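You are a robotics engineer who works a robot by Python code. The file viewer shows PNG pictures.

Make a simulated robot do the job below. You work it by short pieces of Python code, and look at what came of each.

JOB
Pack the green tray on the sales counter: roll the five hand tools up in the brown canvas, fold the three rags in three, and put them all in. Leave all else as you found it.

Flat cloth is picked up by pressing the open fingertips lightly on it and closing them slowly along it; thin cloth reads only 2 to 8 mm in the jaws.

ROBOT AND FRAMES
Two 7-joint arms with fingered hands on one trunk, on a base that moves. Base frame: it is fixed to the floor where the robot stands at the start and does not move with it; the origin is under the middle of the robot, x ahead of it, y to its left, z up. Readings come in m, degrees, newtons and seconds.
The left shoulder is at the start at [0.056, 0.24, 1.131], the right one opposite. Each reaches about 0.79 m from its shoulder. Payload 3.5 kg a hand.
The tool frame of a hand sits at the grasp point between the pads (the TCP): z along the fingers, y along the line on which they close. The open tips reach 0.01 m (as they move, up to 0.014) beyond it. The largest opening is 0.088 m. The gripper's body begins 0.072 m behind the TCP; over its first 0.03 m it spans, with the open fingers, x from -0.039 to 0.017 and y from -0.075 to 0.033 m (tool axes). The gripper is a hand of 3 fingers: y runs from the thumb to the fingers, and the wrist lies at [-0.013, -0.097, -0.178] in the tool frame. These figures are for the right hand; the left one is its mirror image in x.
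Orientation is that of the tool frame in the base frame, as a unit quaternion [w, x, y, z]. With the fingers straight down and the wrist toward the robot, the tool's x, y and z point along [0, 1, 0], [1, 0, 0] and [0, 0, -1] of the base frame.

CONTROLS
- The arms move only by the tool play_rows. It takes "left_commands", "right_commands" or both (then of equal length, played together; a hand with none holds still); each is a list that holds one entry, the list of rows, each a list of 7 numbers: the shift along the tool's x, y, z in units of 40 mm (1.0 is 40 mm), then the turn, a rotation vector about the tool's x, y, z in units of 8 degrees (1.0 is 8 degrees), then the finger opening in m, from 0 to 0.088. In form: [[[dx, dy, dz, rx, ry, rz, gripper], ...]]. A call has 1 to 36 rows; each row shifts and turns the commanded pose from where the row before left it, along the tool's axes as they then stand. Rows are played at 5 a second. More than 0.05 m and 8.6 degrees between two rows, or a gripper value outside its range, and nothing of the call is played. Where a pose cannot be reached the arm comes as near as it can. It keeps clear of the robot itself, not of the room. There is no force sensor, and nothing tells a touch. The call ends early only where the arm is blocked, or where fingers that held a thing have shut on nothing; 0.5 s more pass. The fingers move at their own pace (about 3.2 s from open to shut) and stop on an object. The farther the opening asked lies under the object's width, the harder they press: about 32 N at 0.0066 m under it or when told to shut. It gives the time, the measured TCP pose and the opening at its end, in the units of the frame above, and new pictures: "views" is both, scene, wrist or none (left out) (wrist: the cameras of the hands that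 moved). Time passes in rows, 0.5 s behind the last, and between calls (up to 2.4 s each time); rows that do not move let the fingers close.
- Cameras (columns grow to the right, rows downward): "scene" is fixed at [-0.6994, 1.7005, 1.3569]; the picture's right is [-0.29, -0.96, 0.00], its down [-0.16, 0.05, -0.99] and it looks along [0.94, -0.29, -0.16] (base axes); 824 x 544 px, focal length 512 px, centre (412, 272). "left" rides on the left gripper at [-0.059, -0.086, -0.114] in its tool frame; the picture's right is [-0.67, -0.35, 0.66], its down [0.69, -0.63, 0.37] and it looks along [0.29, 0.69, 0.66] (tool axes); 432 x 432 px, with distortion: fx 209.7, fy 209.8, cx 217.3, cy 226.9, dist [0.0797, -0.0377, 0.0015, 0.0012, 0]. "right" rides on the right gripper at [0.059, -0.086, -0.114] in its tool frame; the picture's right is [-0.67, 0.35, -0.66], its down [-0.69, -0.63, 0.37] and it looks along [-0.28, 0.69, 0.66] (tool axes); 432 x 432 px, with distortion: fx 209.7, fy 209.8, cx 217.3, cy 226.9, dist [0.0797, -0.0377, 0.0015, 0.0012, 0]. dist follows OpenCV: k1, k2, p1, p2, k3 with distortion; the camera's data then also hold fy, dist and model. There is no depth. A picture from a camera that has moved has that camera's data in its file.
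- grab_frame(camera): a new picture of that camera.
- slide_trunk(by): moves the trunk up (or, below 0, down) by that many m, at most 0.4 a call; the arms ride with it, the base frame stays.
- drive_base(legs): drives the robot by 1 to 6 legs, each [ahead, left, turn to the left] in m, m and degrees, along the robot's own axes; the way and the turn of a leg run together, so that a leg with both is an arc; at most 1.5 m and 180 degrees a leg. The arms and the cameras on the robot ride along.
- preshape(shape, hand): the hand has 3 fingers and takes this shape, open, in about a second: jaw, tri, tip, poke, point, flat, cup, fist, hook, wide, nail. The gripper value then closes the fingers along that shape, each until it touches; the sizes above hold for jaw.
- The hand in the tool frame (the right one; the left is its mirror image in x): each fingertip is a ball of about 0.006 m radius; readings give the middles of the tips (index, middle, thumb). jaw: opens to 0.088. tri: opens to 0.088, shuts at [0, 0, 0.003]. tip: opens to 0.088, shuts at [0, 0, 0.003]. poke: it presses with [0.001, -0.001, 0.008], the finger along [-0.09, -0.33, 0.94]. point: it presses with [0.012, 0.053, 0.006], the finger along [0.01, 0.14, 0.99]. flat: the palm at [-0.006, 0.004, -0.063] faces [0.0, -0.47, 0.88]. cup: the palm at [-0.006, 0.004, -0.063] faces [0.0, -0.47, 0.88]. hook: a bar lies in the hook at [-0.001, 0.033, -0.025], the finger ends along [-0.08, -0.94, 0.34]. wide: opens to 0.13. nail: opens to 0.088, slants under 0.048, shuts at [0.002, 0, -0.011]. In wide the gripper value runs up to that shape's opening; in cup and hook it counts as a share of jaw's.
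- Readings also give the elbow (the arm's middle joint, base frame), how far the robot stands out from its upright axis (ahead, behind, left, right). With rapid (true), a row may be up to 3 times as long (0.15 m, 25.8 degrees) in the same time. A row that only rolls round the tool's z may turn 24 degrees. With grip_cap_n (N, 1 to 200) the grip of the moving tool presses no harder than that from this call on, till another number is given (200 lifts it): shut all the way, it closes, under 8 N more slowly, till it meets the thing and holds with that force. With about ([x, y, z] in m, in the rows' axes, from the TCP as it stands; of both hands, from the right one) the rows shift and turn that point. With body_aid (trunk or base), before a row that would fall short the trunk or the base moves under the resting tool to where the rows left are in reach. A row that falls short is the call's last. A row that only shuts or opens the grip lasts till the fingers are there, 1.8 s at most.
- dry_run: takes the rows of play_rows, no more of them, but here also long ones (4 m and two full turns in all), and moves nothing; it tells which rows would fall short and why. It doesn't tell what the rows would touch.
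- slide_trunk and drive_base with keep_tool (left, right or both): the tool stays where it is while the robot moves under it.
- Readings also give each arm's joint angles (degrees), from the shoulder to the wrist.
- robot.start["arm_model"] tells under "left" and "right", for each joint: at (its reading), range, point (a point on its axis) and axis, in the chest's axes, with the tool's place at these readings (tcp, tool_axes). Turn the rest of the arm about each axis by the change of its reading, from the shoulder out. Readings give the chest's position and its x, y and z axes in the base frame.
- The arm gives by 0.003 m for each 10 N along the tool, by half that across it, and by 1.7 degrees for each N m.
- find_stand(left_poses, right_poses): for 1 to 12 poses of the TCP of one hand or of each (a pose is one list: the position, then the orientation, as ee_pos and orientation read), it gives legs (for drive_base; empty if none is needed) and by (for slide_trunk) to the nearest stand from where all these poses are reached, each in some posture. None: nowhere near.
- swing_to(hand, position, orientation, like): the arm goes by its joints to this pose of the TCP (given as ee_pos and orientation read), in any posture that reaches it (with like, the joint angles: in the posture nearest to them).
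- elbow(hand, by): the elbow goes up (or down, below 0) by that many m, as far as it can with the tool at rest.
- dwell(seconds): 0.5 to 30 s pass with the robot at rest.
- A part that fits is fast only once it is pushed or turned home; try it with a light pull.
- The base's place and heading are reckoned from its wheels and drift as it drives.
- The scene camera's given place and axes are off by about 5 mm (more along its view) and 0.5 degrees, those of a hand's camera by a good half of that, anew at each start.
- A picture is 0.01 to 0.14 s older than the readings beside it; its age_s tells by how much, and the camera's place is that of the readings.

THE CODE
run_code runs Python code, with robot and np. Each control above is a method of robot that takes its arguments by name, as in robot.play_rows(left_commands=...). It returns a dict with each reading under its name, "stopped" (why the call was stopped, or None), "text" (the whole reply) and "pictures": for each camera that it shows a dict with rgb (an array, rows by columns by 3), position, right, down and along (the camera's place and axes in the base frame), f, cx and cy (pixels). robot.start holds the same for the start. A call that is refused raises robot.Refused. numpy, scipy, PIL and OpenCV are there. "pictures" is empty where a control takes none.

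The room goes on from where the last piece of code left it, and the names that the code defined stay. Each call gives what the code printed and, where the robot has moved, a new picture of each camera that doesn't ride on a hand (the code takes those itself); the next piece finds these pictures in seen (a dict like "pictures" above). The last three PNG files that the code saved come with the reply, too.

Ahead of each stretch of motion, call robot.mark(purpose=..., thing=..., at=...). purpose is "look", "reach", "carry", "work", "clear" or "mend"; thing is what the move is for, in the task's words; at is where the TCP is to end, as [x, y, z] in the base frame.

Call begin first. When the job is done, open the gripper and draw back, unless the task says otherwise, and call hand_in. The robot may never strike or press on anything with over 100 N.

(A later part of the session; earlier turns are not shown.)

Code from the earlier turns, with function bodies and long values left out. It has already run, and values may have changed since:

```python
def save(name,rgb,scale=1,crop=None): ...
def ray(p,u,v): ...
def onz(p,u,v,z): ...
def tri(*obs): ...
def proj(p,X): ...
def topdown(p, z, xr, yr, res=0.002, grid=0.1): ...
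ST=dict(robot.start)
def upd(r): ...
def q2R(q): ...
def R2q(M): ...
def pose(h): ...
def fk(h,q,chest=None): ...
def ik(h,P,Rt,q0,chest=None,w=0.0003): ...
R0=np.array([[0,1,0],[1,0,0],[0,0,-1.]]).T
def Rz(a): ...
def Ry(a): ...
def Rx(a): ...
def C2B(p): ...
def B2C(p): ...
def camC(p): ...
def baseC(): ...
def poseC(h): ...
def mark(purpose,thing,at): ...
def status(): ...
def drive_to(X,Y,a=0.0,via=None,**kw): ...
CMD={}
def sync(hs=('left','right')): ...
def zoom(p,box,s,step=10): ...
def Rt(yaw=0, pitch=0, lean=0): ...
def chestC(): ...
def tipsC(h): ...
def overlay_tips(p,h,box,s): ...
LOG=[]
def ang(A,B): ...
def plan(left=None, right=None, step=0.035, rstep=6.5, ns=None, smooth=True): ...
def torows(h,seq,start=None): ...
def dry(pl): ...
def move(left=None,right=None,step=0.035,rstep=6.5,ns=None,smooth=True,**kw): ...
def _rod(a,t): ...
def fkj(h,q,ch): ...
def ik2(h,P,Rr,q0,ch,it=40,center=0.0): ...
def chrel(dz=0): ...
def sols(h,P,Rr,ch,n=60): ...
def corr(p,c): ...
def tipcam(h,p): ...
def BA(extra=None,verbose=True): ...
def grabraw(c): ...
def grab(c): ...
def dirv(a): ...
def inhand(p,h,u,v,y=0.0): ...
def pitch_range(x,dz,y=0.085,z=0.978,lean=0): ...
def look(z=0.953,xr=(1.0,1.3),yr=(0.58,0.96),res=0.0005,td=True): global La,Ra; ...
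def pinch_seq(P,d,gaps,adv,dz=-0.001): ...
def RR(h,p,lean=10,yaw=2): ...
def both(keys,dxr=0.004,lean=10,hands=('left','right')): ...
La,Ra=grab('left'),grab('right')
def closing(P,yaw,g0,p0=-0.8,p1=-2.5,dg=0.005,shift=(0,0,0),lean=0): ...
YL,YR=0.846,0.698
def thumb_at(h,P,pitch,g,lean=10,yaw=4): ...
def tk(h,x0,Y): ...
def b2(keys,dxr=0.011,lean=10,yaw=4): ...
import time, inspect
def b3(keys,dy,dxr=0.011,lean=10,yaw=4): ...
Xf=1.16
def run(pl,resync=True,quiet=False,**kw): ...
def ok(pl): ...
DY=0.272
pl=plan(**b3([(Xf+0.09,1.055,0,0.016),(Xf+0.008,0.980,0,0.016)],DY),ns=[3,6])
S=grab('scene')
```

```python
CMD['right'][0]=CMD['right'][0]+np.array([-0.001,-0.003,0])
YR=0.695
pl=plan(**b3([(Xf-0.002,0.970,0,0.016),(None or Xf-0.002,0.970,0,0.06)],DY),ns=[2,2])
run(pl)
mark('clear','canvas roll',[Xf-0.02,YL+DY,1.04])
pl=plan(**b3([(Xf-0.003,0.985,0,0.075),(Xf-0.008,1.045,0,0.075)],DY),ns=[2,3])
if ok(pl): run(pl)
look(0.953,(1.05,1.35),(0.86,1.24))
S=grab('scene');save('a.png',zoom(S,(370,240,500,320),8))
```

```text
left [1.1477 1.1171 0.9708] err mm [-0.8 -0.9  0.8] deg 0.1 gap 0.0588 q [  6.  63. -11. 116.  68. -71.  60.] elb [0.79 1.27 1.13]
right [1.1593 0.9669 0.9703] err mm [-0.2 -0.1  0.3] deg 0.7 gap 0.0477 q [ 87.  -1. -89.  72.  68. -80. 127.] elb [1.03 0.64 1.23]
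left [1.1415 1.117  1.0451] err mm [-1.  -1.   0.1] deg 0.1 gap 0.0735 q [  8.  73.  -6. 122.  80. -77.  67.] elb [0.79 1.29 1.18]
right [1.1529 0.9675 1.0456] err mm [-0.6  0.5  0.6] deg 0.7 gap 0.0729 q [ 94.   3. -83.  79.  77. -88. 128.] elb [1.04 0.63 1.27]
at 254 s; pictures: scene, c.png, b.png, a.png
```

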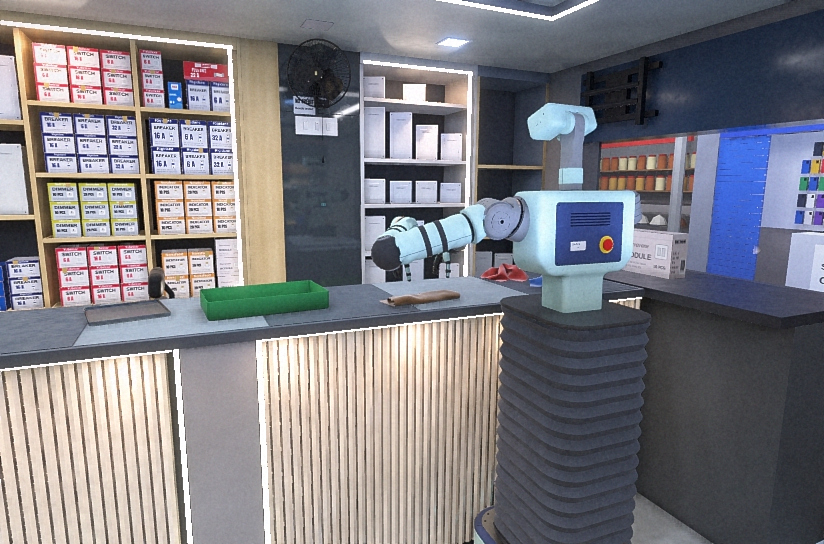

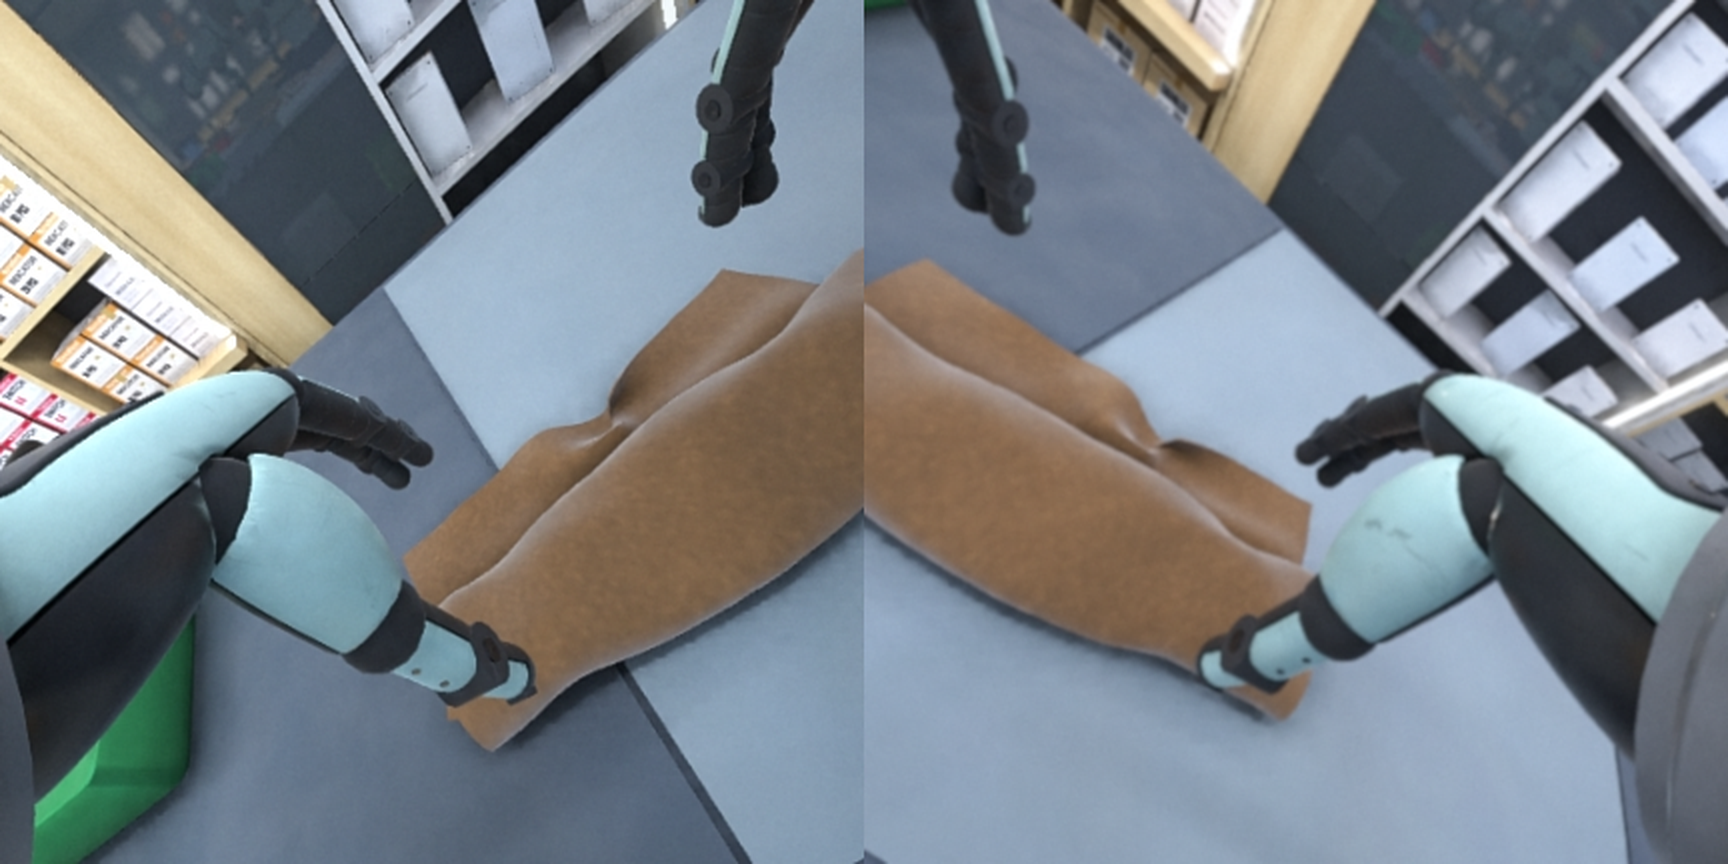

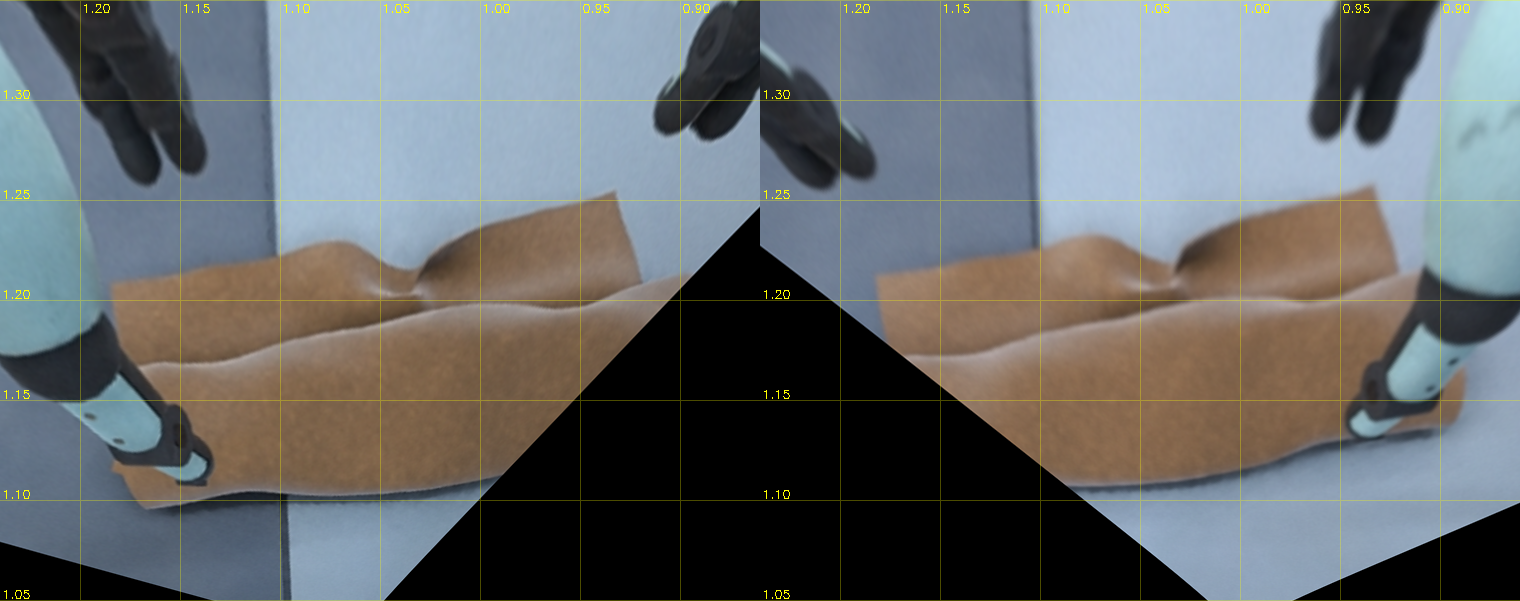

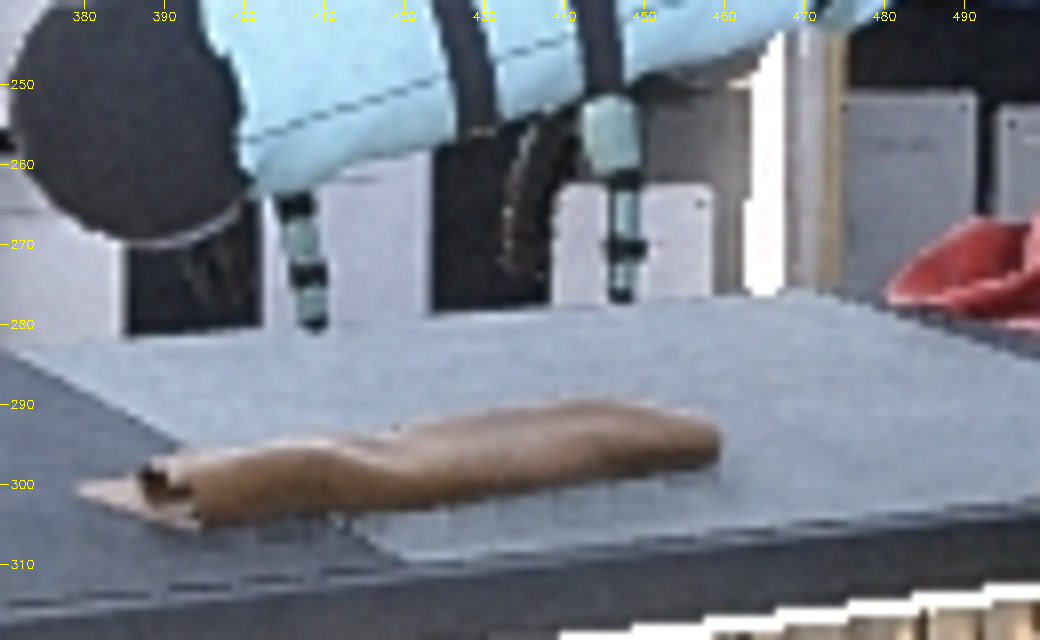

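```python
mark('reach','canvas roll',[1.10,1.117,0.95])
upd(robot.preshape(shape='flat',hand='left'));upd(robot.preshape(shape='flat',hand='right'))
print(ST['left_fingertips'],ST['right_fingertips'],ST['left_finger_gap'],ST['right_finger_gap'])
status()
look(0.953,(1.05,1.35),(0.86,1.24),td=False)
S=grab('scene');save('a.png',zoom(S,(370,240,500,320),8))
```

```text
[[-0.0098, 0.0808, -0.0206], [0.0092, 0.0896, -0.0159], [-0.0347, 0.0479, -0.0397]] [[0.0087, 0.0792, -0.0179], [-0.0093, 0.0848, -0.012], [0.0401, 0.0428, -0.0379]] 0.0 0.0807
t 256.1 stopped None baseC [ 0.7209  0.7641 -0.25  ] chest [0.702  0.769  1.2691] trunk [-0.344, 0.11] out [0.53, 0.26, 0.6, 0.31]
  left [1.142  1.1171 1.0453] y [1.   0.07 0.  ] z [ 0.01 -0.17 -0.98] gap 0.0 [8.2, 72.9, -5.7, 122.4, 79.7, -77.1, 66.9] elb [0.793 1.292 1.181]
  right [1.1527 0.9675 1.0454] y [1.   0.06 0.  ] z [-0.01  0.16 -0.99] gap 0.0807 [94.1, 3.3, -83.0, 78.9, 76.7, -88.2, 128.1] elb [1.044 0.635 1.272]
at 256 s; pictures: scene, c.png, a.png
```

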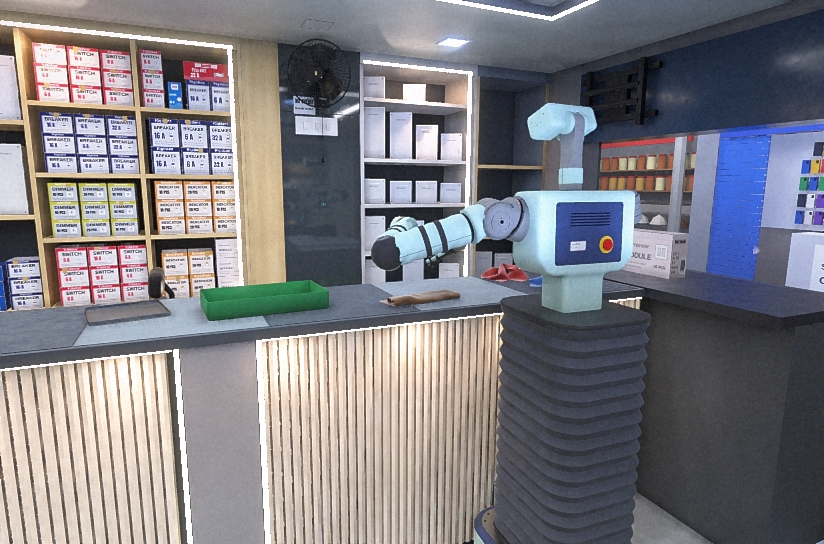

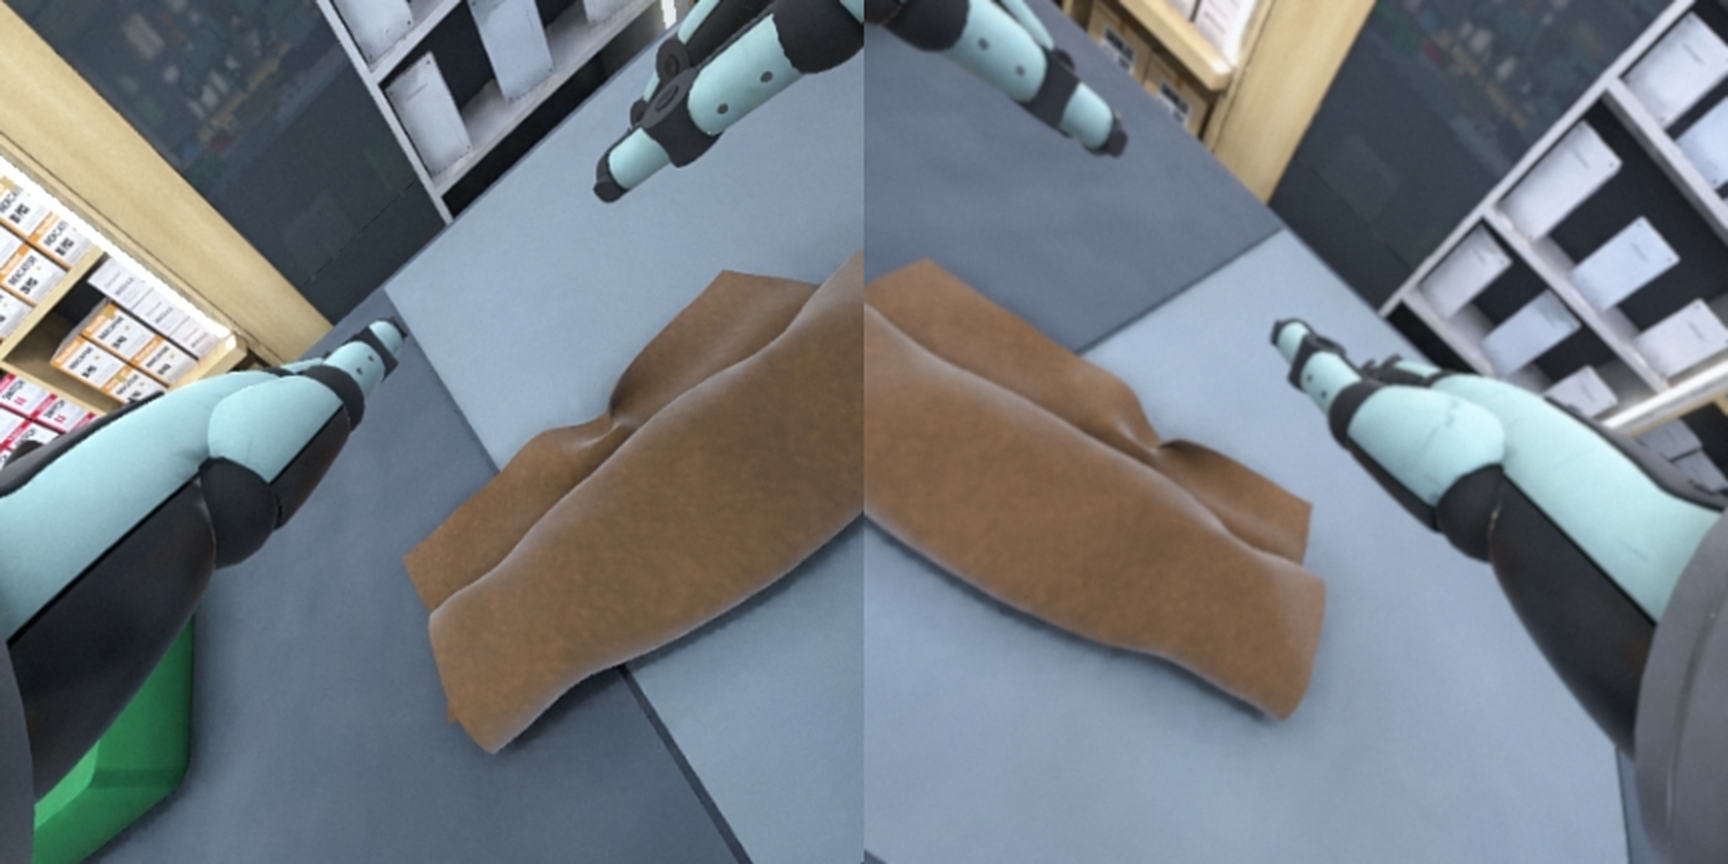

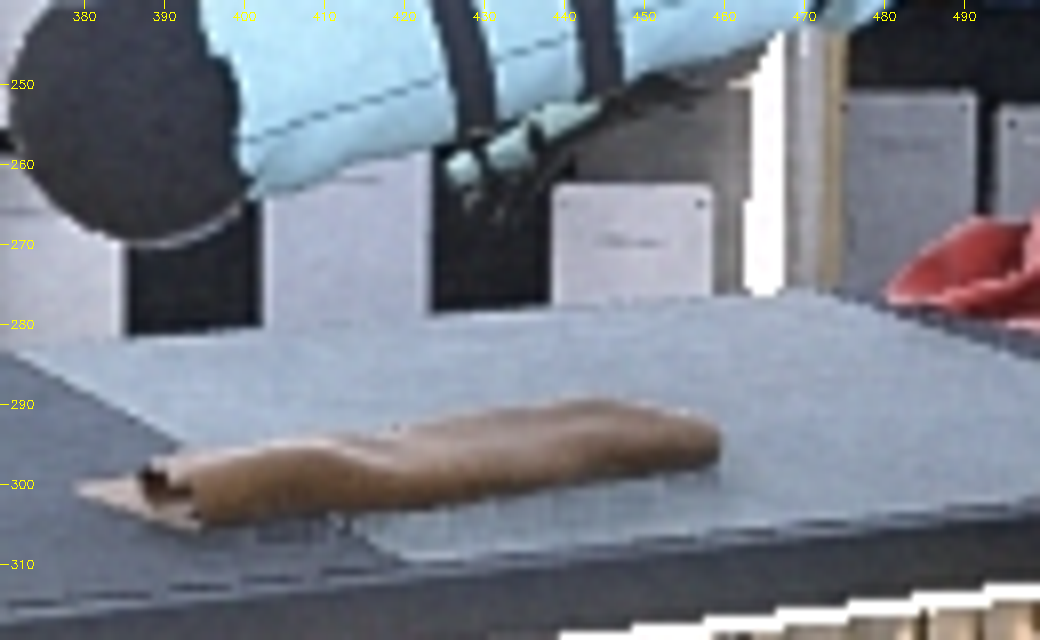

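```python
nF=np.array([0,-0.47,0.883]);FP=np.array([0,0.087,-0.0172])+0.006*nF
def flat_at(h,P,pitch=-25,lean=8,yaw=7):
    s=1 if h=='left' else -1
    Rr=Rz(yaw)@Rx(-s*lean)@Ry(pitch)@R0
    return (np.array(P)-Rr@FP,Rr,0.088)
FL=np.array([1.163,1.122,0.973]);FR=np.array([1.188,0.966,0.976])
up=np.array([0,0,0.025]);d7=dirv(7)
pl=plan(left=[flat_at('left',FL+up),flat_at('left',FL)],right=[flat_at('right',FR+up),flat_at('right',FR)],ns=[5,3])
pl2=plan(left=[flat_at('left',FL+up),flat_at('left',FL),flat_at('left',FL+0.13*d7)],right=[flat_at('right',FR+up),flat_at('right',FR),flat_at('right',FR+0.13*d7)],ns=[5,3,8])
print(ok(pl2), flat_at('left',FL)[0], flat_at('right',FR)[0])
if ok(pl2):
    run(pl)
    print(ST['left_fingertips'],ST['right_fingertips'])
    look(0.953,(1.05,1.35),(0.86,1.24),td=False)
    S=grab('scene');save('a.png',zoom(S,(370,240,500,320),8))
```

```text
True [1.0931 1.1069 0.9271] [1.1165 0.9637 0.9301]
left [1.0921 1.106  0.9274] err mm [-1.  -0.9  0.3] deg 0.2 gap 0.0 q [-21.  40.  -5. 127.  13. -45.  60.] elb [0.65 1.2  1.05]
right [1.1159 0.9636 0.9307] err mm [-0.6 -0.1  0.6] deg 0.4 gap 0.0 q [  72.   -7.  -96.   79.   38. -104.  150.] elb [1.   0.65 1.15]
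[[-0.0098, 0.0808, -0.0206], [0.0092, 0.0896, -0.0159], [-0.0347, 0.0479, -0.0397]] [[0.01, 0.0812, -0.0217], [-0.0083, 0.0889, -0.0157], [0.0343, 0.048, -0.0394]]
at 258 s; pictures: scene, c.png, a.png
```

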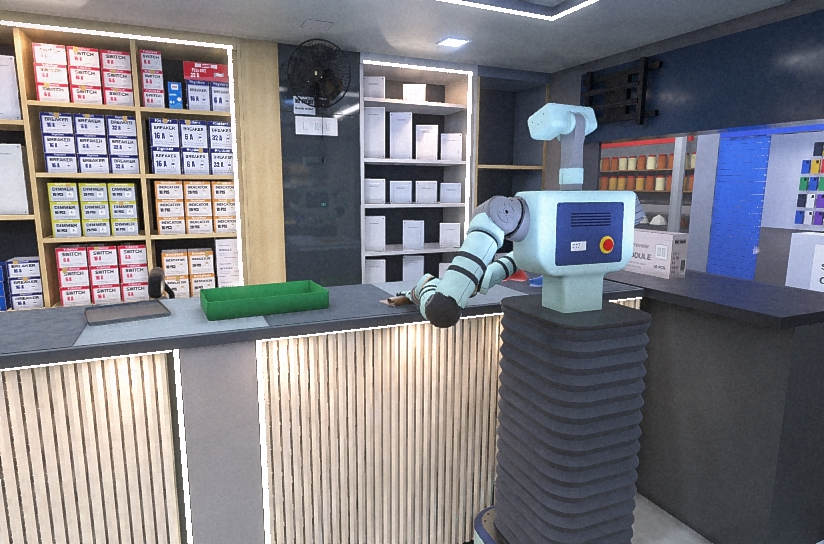

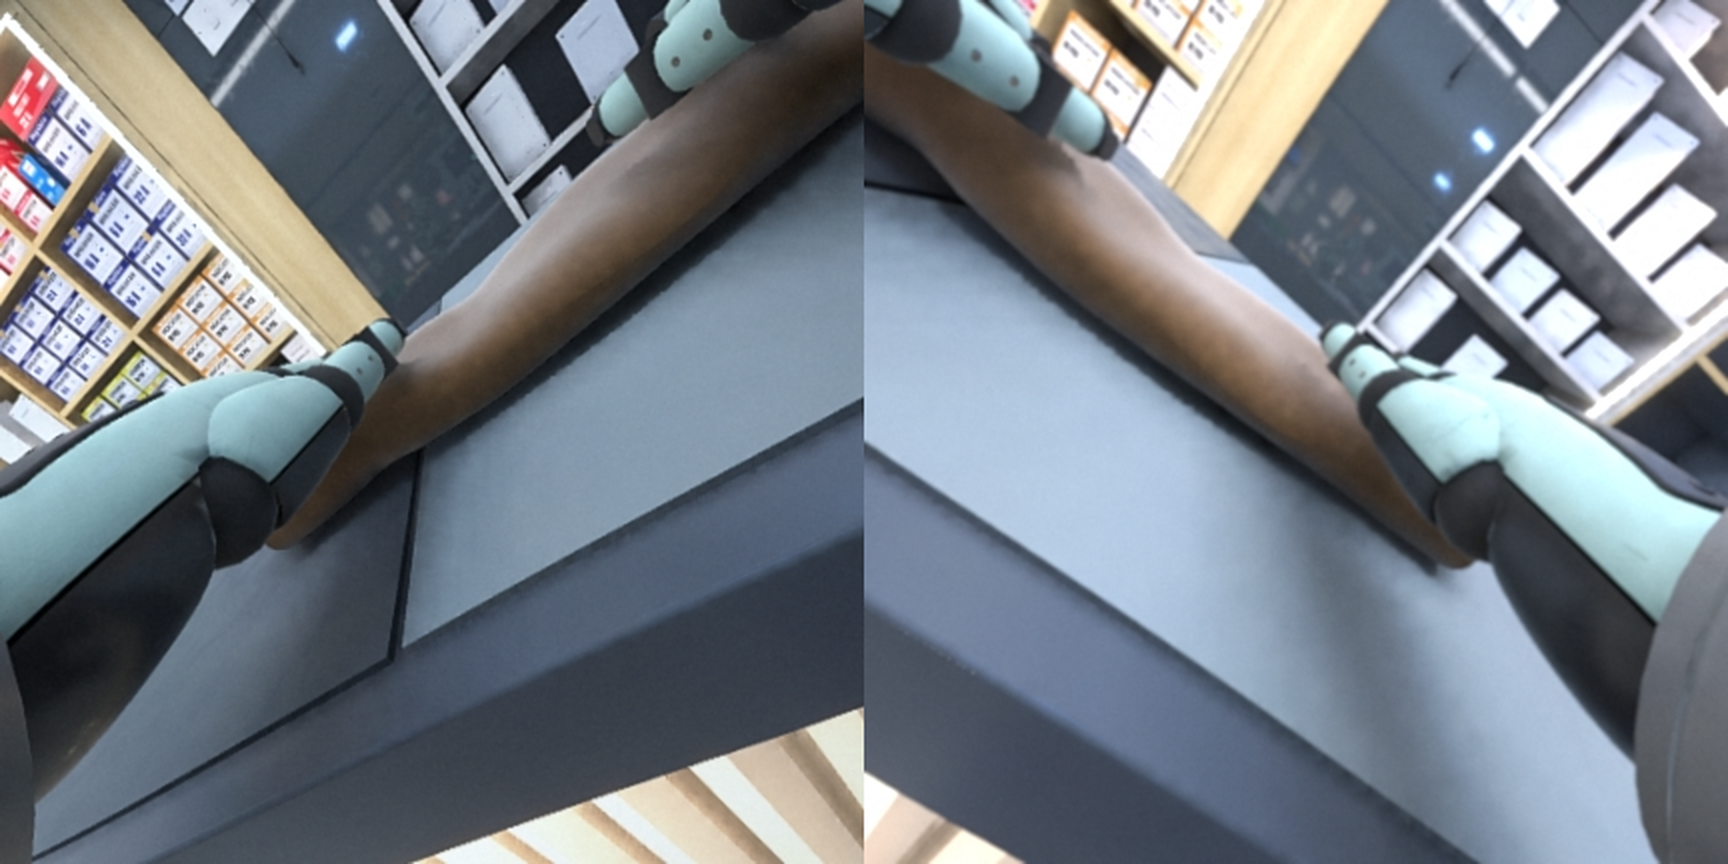

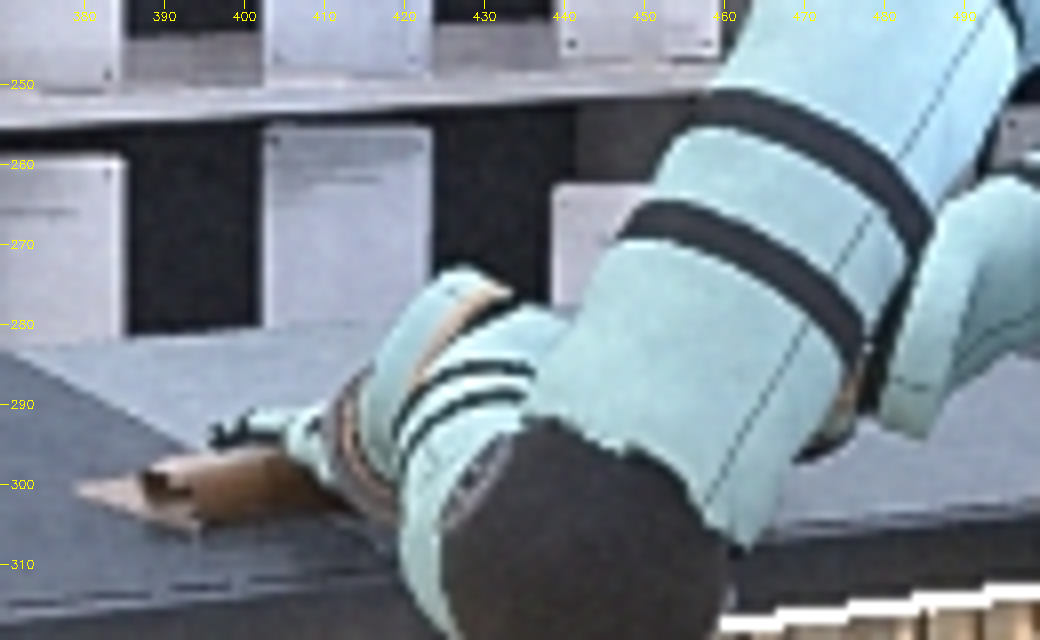

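```python
mark('work','canvas roll',flat_at('left',FL+0.13*d7)[0])
FL2=FL+[0,0,-0.004];FR2=FR+[0,0,-0.003]
pl=plan(left=[flat_at('left',FL2),flat_at('left',FL2+0.04*d7+[0,0,-0.001])],right=[flat_at('right',FR2),flat_at('right',FR2+0.04*d7+[0,0,-0.001])],ns=[1,5],smooth=False)
if ok(pl):
    run(pl)
    print(ST['left_fingertips'],ST['right_fingertips'])
    look(0.953,(1.05,1.35),(0.86,1.24),td=False)
    S=grab('scene');save('a.png',zoom(S,(370,240,500,320),8))
```

```text
left [1.1324 1.1102 0.9226] err mm [-0.4 -1.6  0.5] deg 0.2 gap 0.0 q [-14.  41.  -7. 120.  15. -46.  60.] elb [0.69 1.2  1.04]
right [1.1559 0.969  0.9268] err mm [-0.3  0.4  0.7] deg 0.6 gap 0.0 q [ 70.  -8. -92.  70.  31. -94. 140.] elb [1.   0.65 1.14]
[[-0.0098, 0.0808, -0.0206], [0.0092, 0.0896, -0.0159], [-0.0347, 0.0479, -0.0397]] [[0.01, 0.0812, -0.0217], [-0.0083, 0.0889, -0.0157], [0.0343, 0.048, -0.0394]]
at 260 s; pictures: scene, c.png, a.png
```

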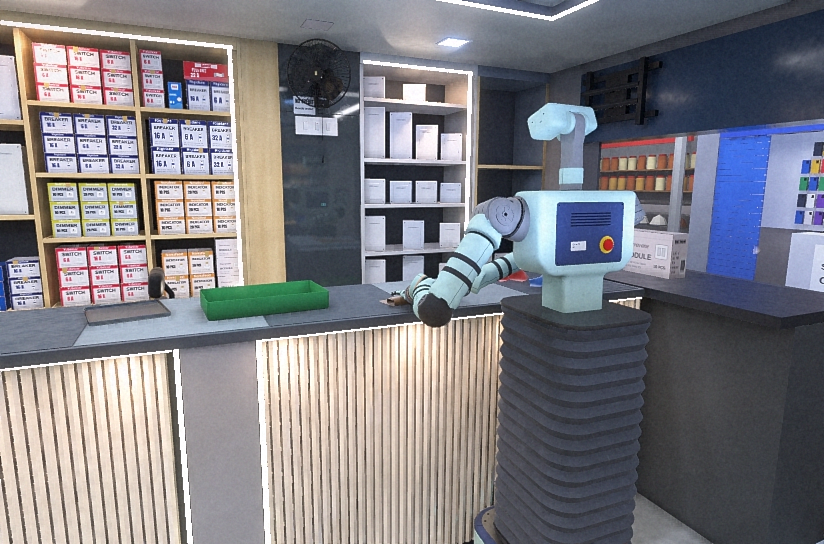

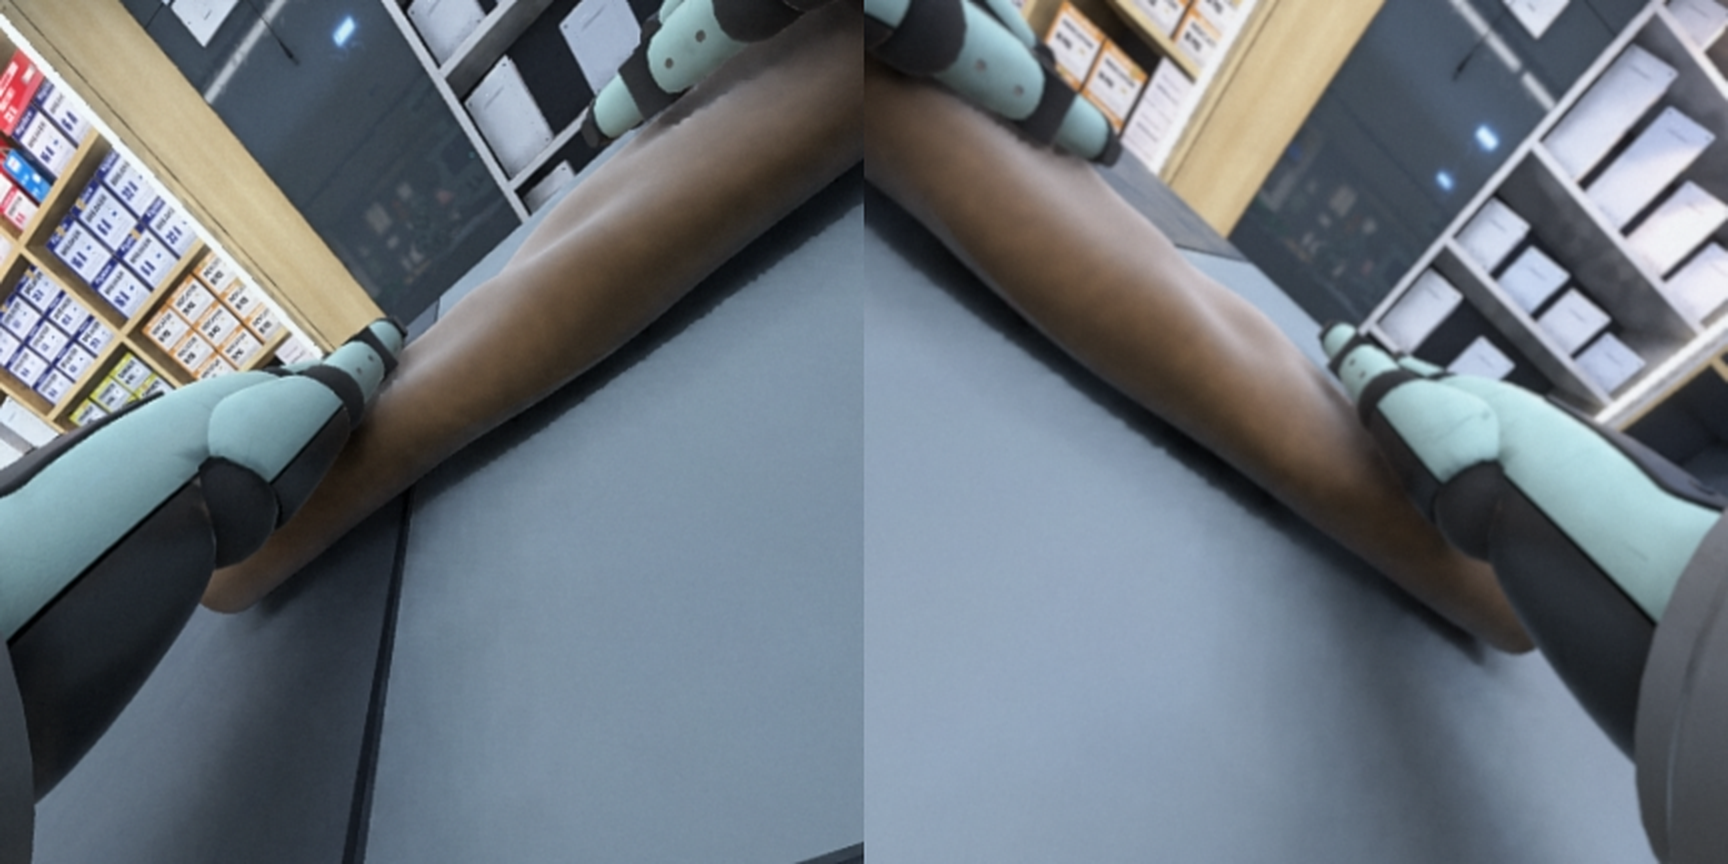

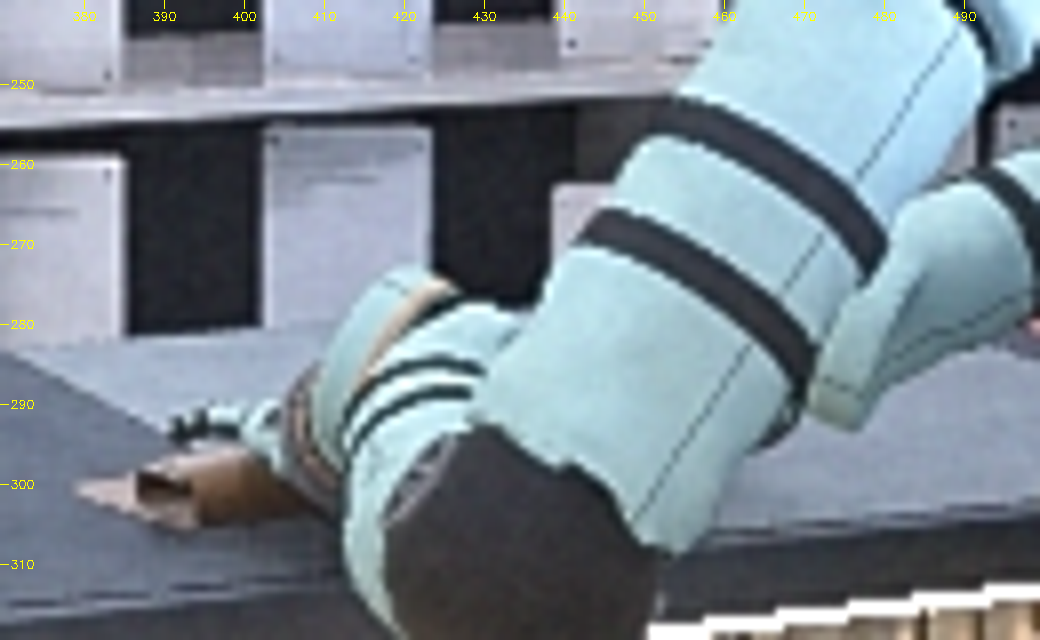

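```python
def rear(p,pts,z=0.957): return np.array([onz(p,u/2,v/2,z) for u,v in pts]).round(3)
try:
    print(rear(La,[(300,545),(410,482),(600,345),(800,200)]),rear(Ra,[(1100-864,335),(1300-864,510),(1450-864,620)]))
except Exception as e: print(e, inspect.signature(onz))
FL3=FL2+0.045*d7+[0,0,-0.006];FR3=FR2+0.045*d7+[0,0,-0.007]
pl=plan(left=[flat_at('left',FL3),flat_at('left',FL3+0.03*d7)],right=[flat_at('right',FR3),flat_at('right',FR3+0.03*d7)],ns=[2,4],smooth=False)
if ok(pl):
    run(pl)
    print(ST['left_fingertips'],ST['right_fingertips'])
    look(0.953,(1.05,1.35),(0.86,1.24),td=False)
    S=grab('scene');save('a.png',zoom(S,(370,240,500,320),8))
```

```text
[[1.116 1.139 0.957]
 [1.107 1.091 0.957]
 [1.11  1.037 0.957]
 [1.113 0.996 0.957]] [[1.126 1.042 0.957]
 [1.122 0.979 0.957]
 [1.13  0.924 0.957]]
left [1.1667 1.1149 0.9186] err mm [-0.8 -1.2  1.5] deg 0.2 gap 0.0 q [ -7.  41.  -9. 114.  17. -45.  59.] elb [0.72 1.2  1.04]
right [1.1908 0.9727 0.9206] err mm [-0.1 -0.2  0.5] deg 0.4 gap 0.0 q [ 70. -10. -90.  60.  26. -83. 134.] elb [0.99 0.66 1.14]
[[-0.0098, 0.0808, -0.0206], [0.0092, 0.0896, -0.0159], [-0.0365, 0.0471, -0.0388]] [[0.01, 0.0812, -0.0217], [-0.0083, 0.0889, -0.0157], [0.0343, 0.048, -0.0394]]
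at 263 s; pictures: scene, c.png, a.png
```

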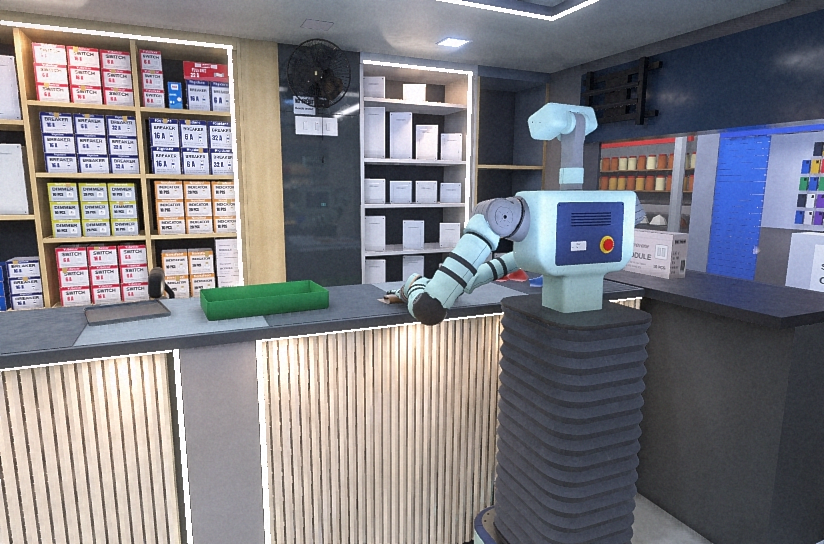

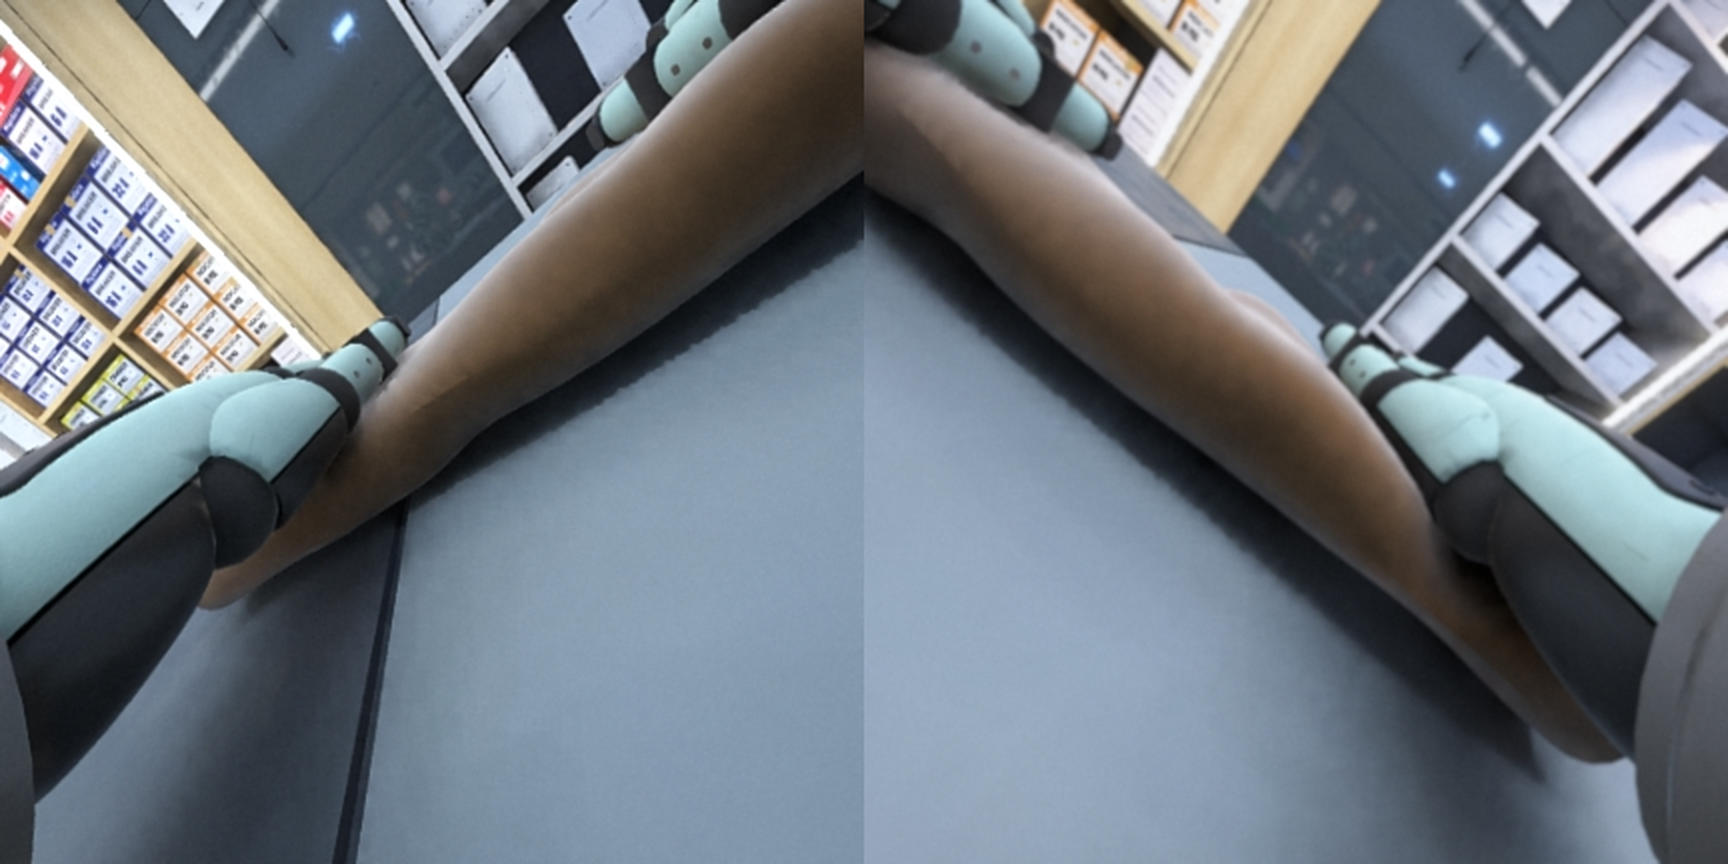

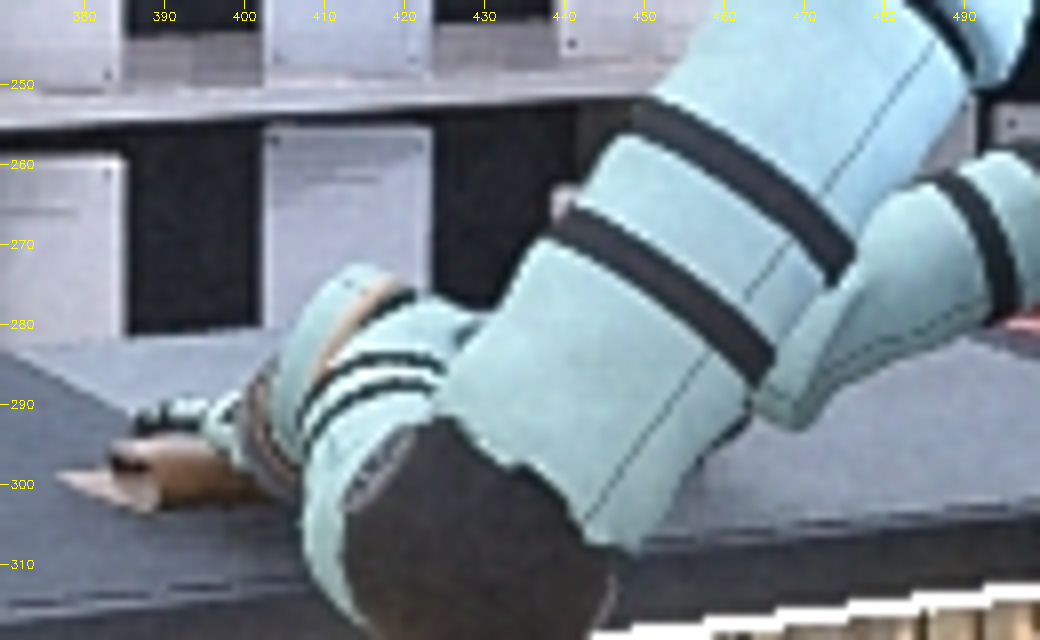

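```python
mark('clear','canvas roll',[1.17,1.12,1.02])
pl=plan(left=[(CMD['left'][0]+[0,0,0.03],None,None),([1.155,1.12,1.02],RR('left',5,10,7),None)],right=[(CMD['right'][0]+[0,0,0.03],None,None),([1.165,0.966,1.02],RR('right',5,10,7),None)],ns=[2,5])
if ok(pl):
    run(pl)
    look(0.953,(1.05,1.35),(0.86,1.24))
    S=grab('scene');save('a.png',zoom(S,(370,240,500,320),8))
```

```text
left [1.1544 1.119  1.0198] err mm [-0.6 -1.  -0.2] deg 0.2 gap 0.0 q [ 13.  67.  -9. 116.  81. -84.  68.] elb [0.81 1.28 1.16]
right [1.1651 0.9673 1.0191] err mm [ 0.1  1.3 -0.9] deg 0.2 gap 0.0 q [ 84.   1. -75.  72.  73. -87. 114.] elb [1.04 0.63 1.23]
at 264 s; pictures: scene, c.png, b.png, a.png
```

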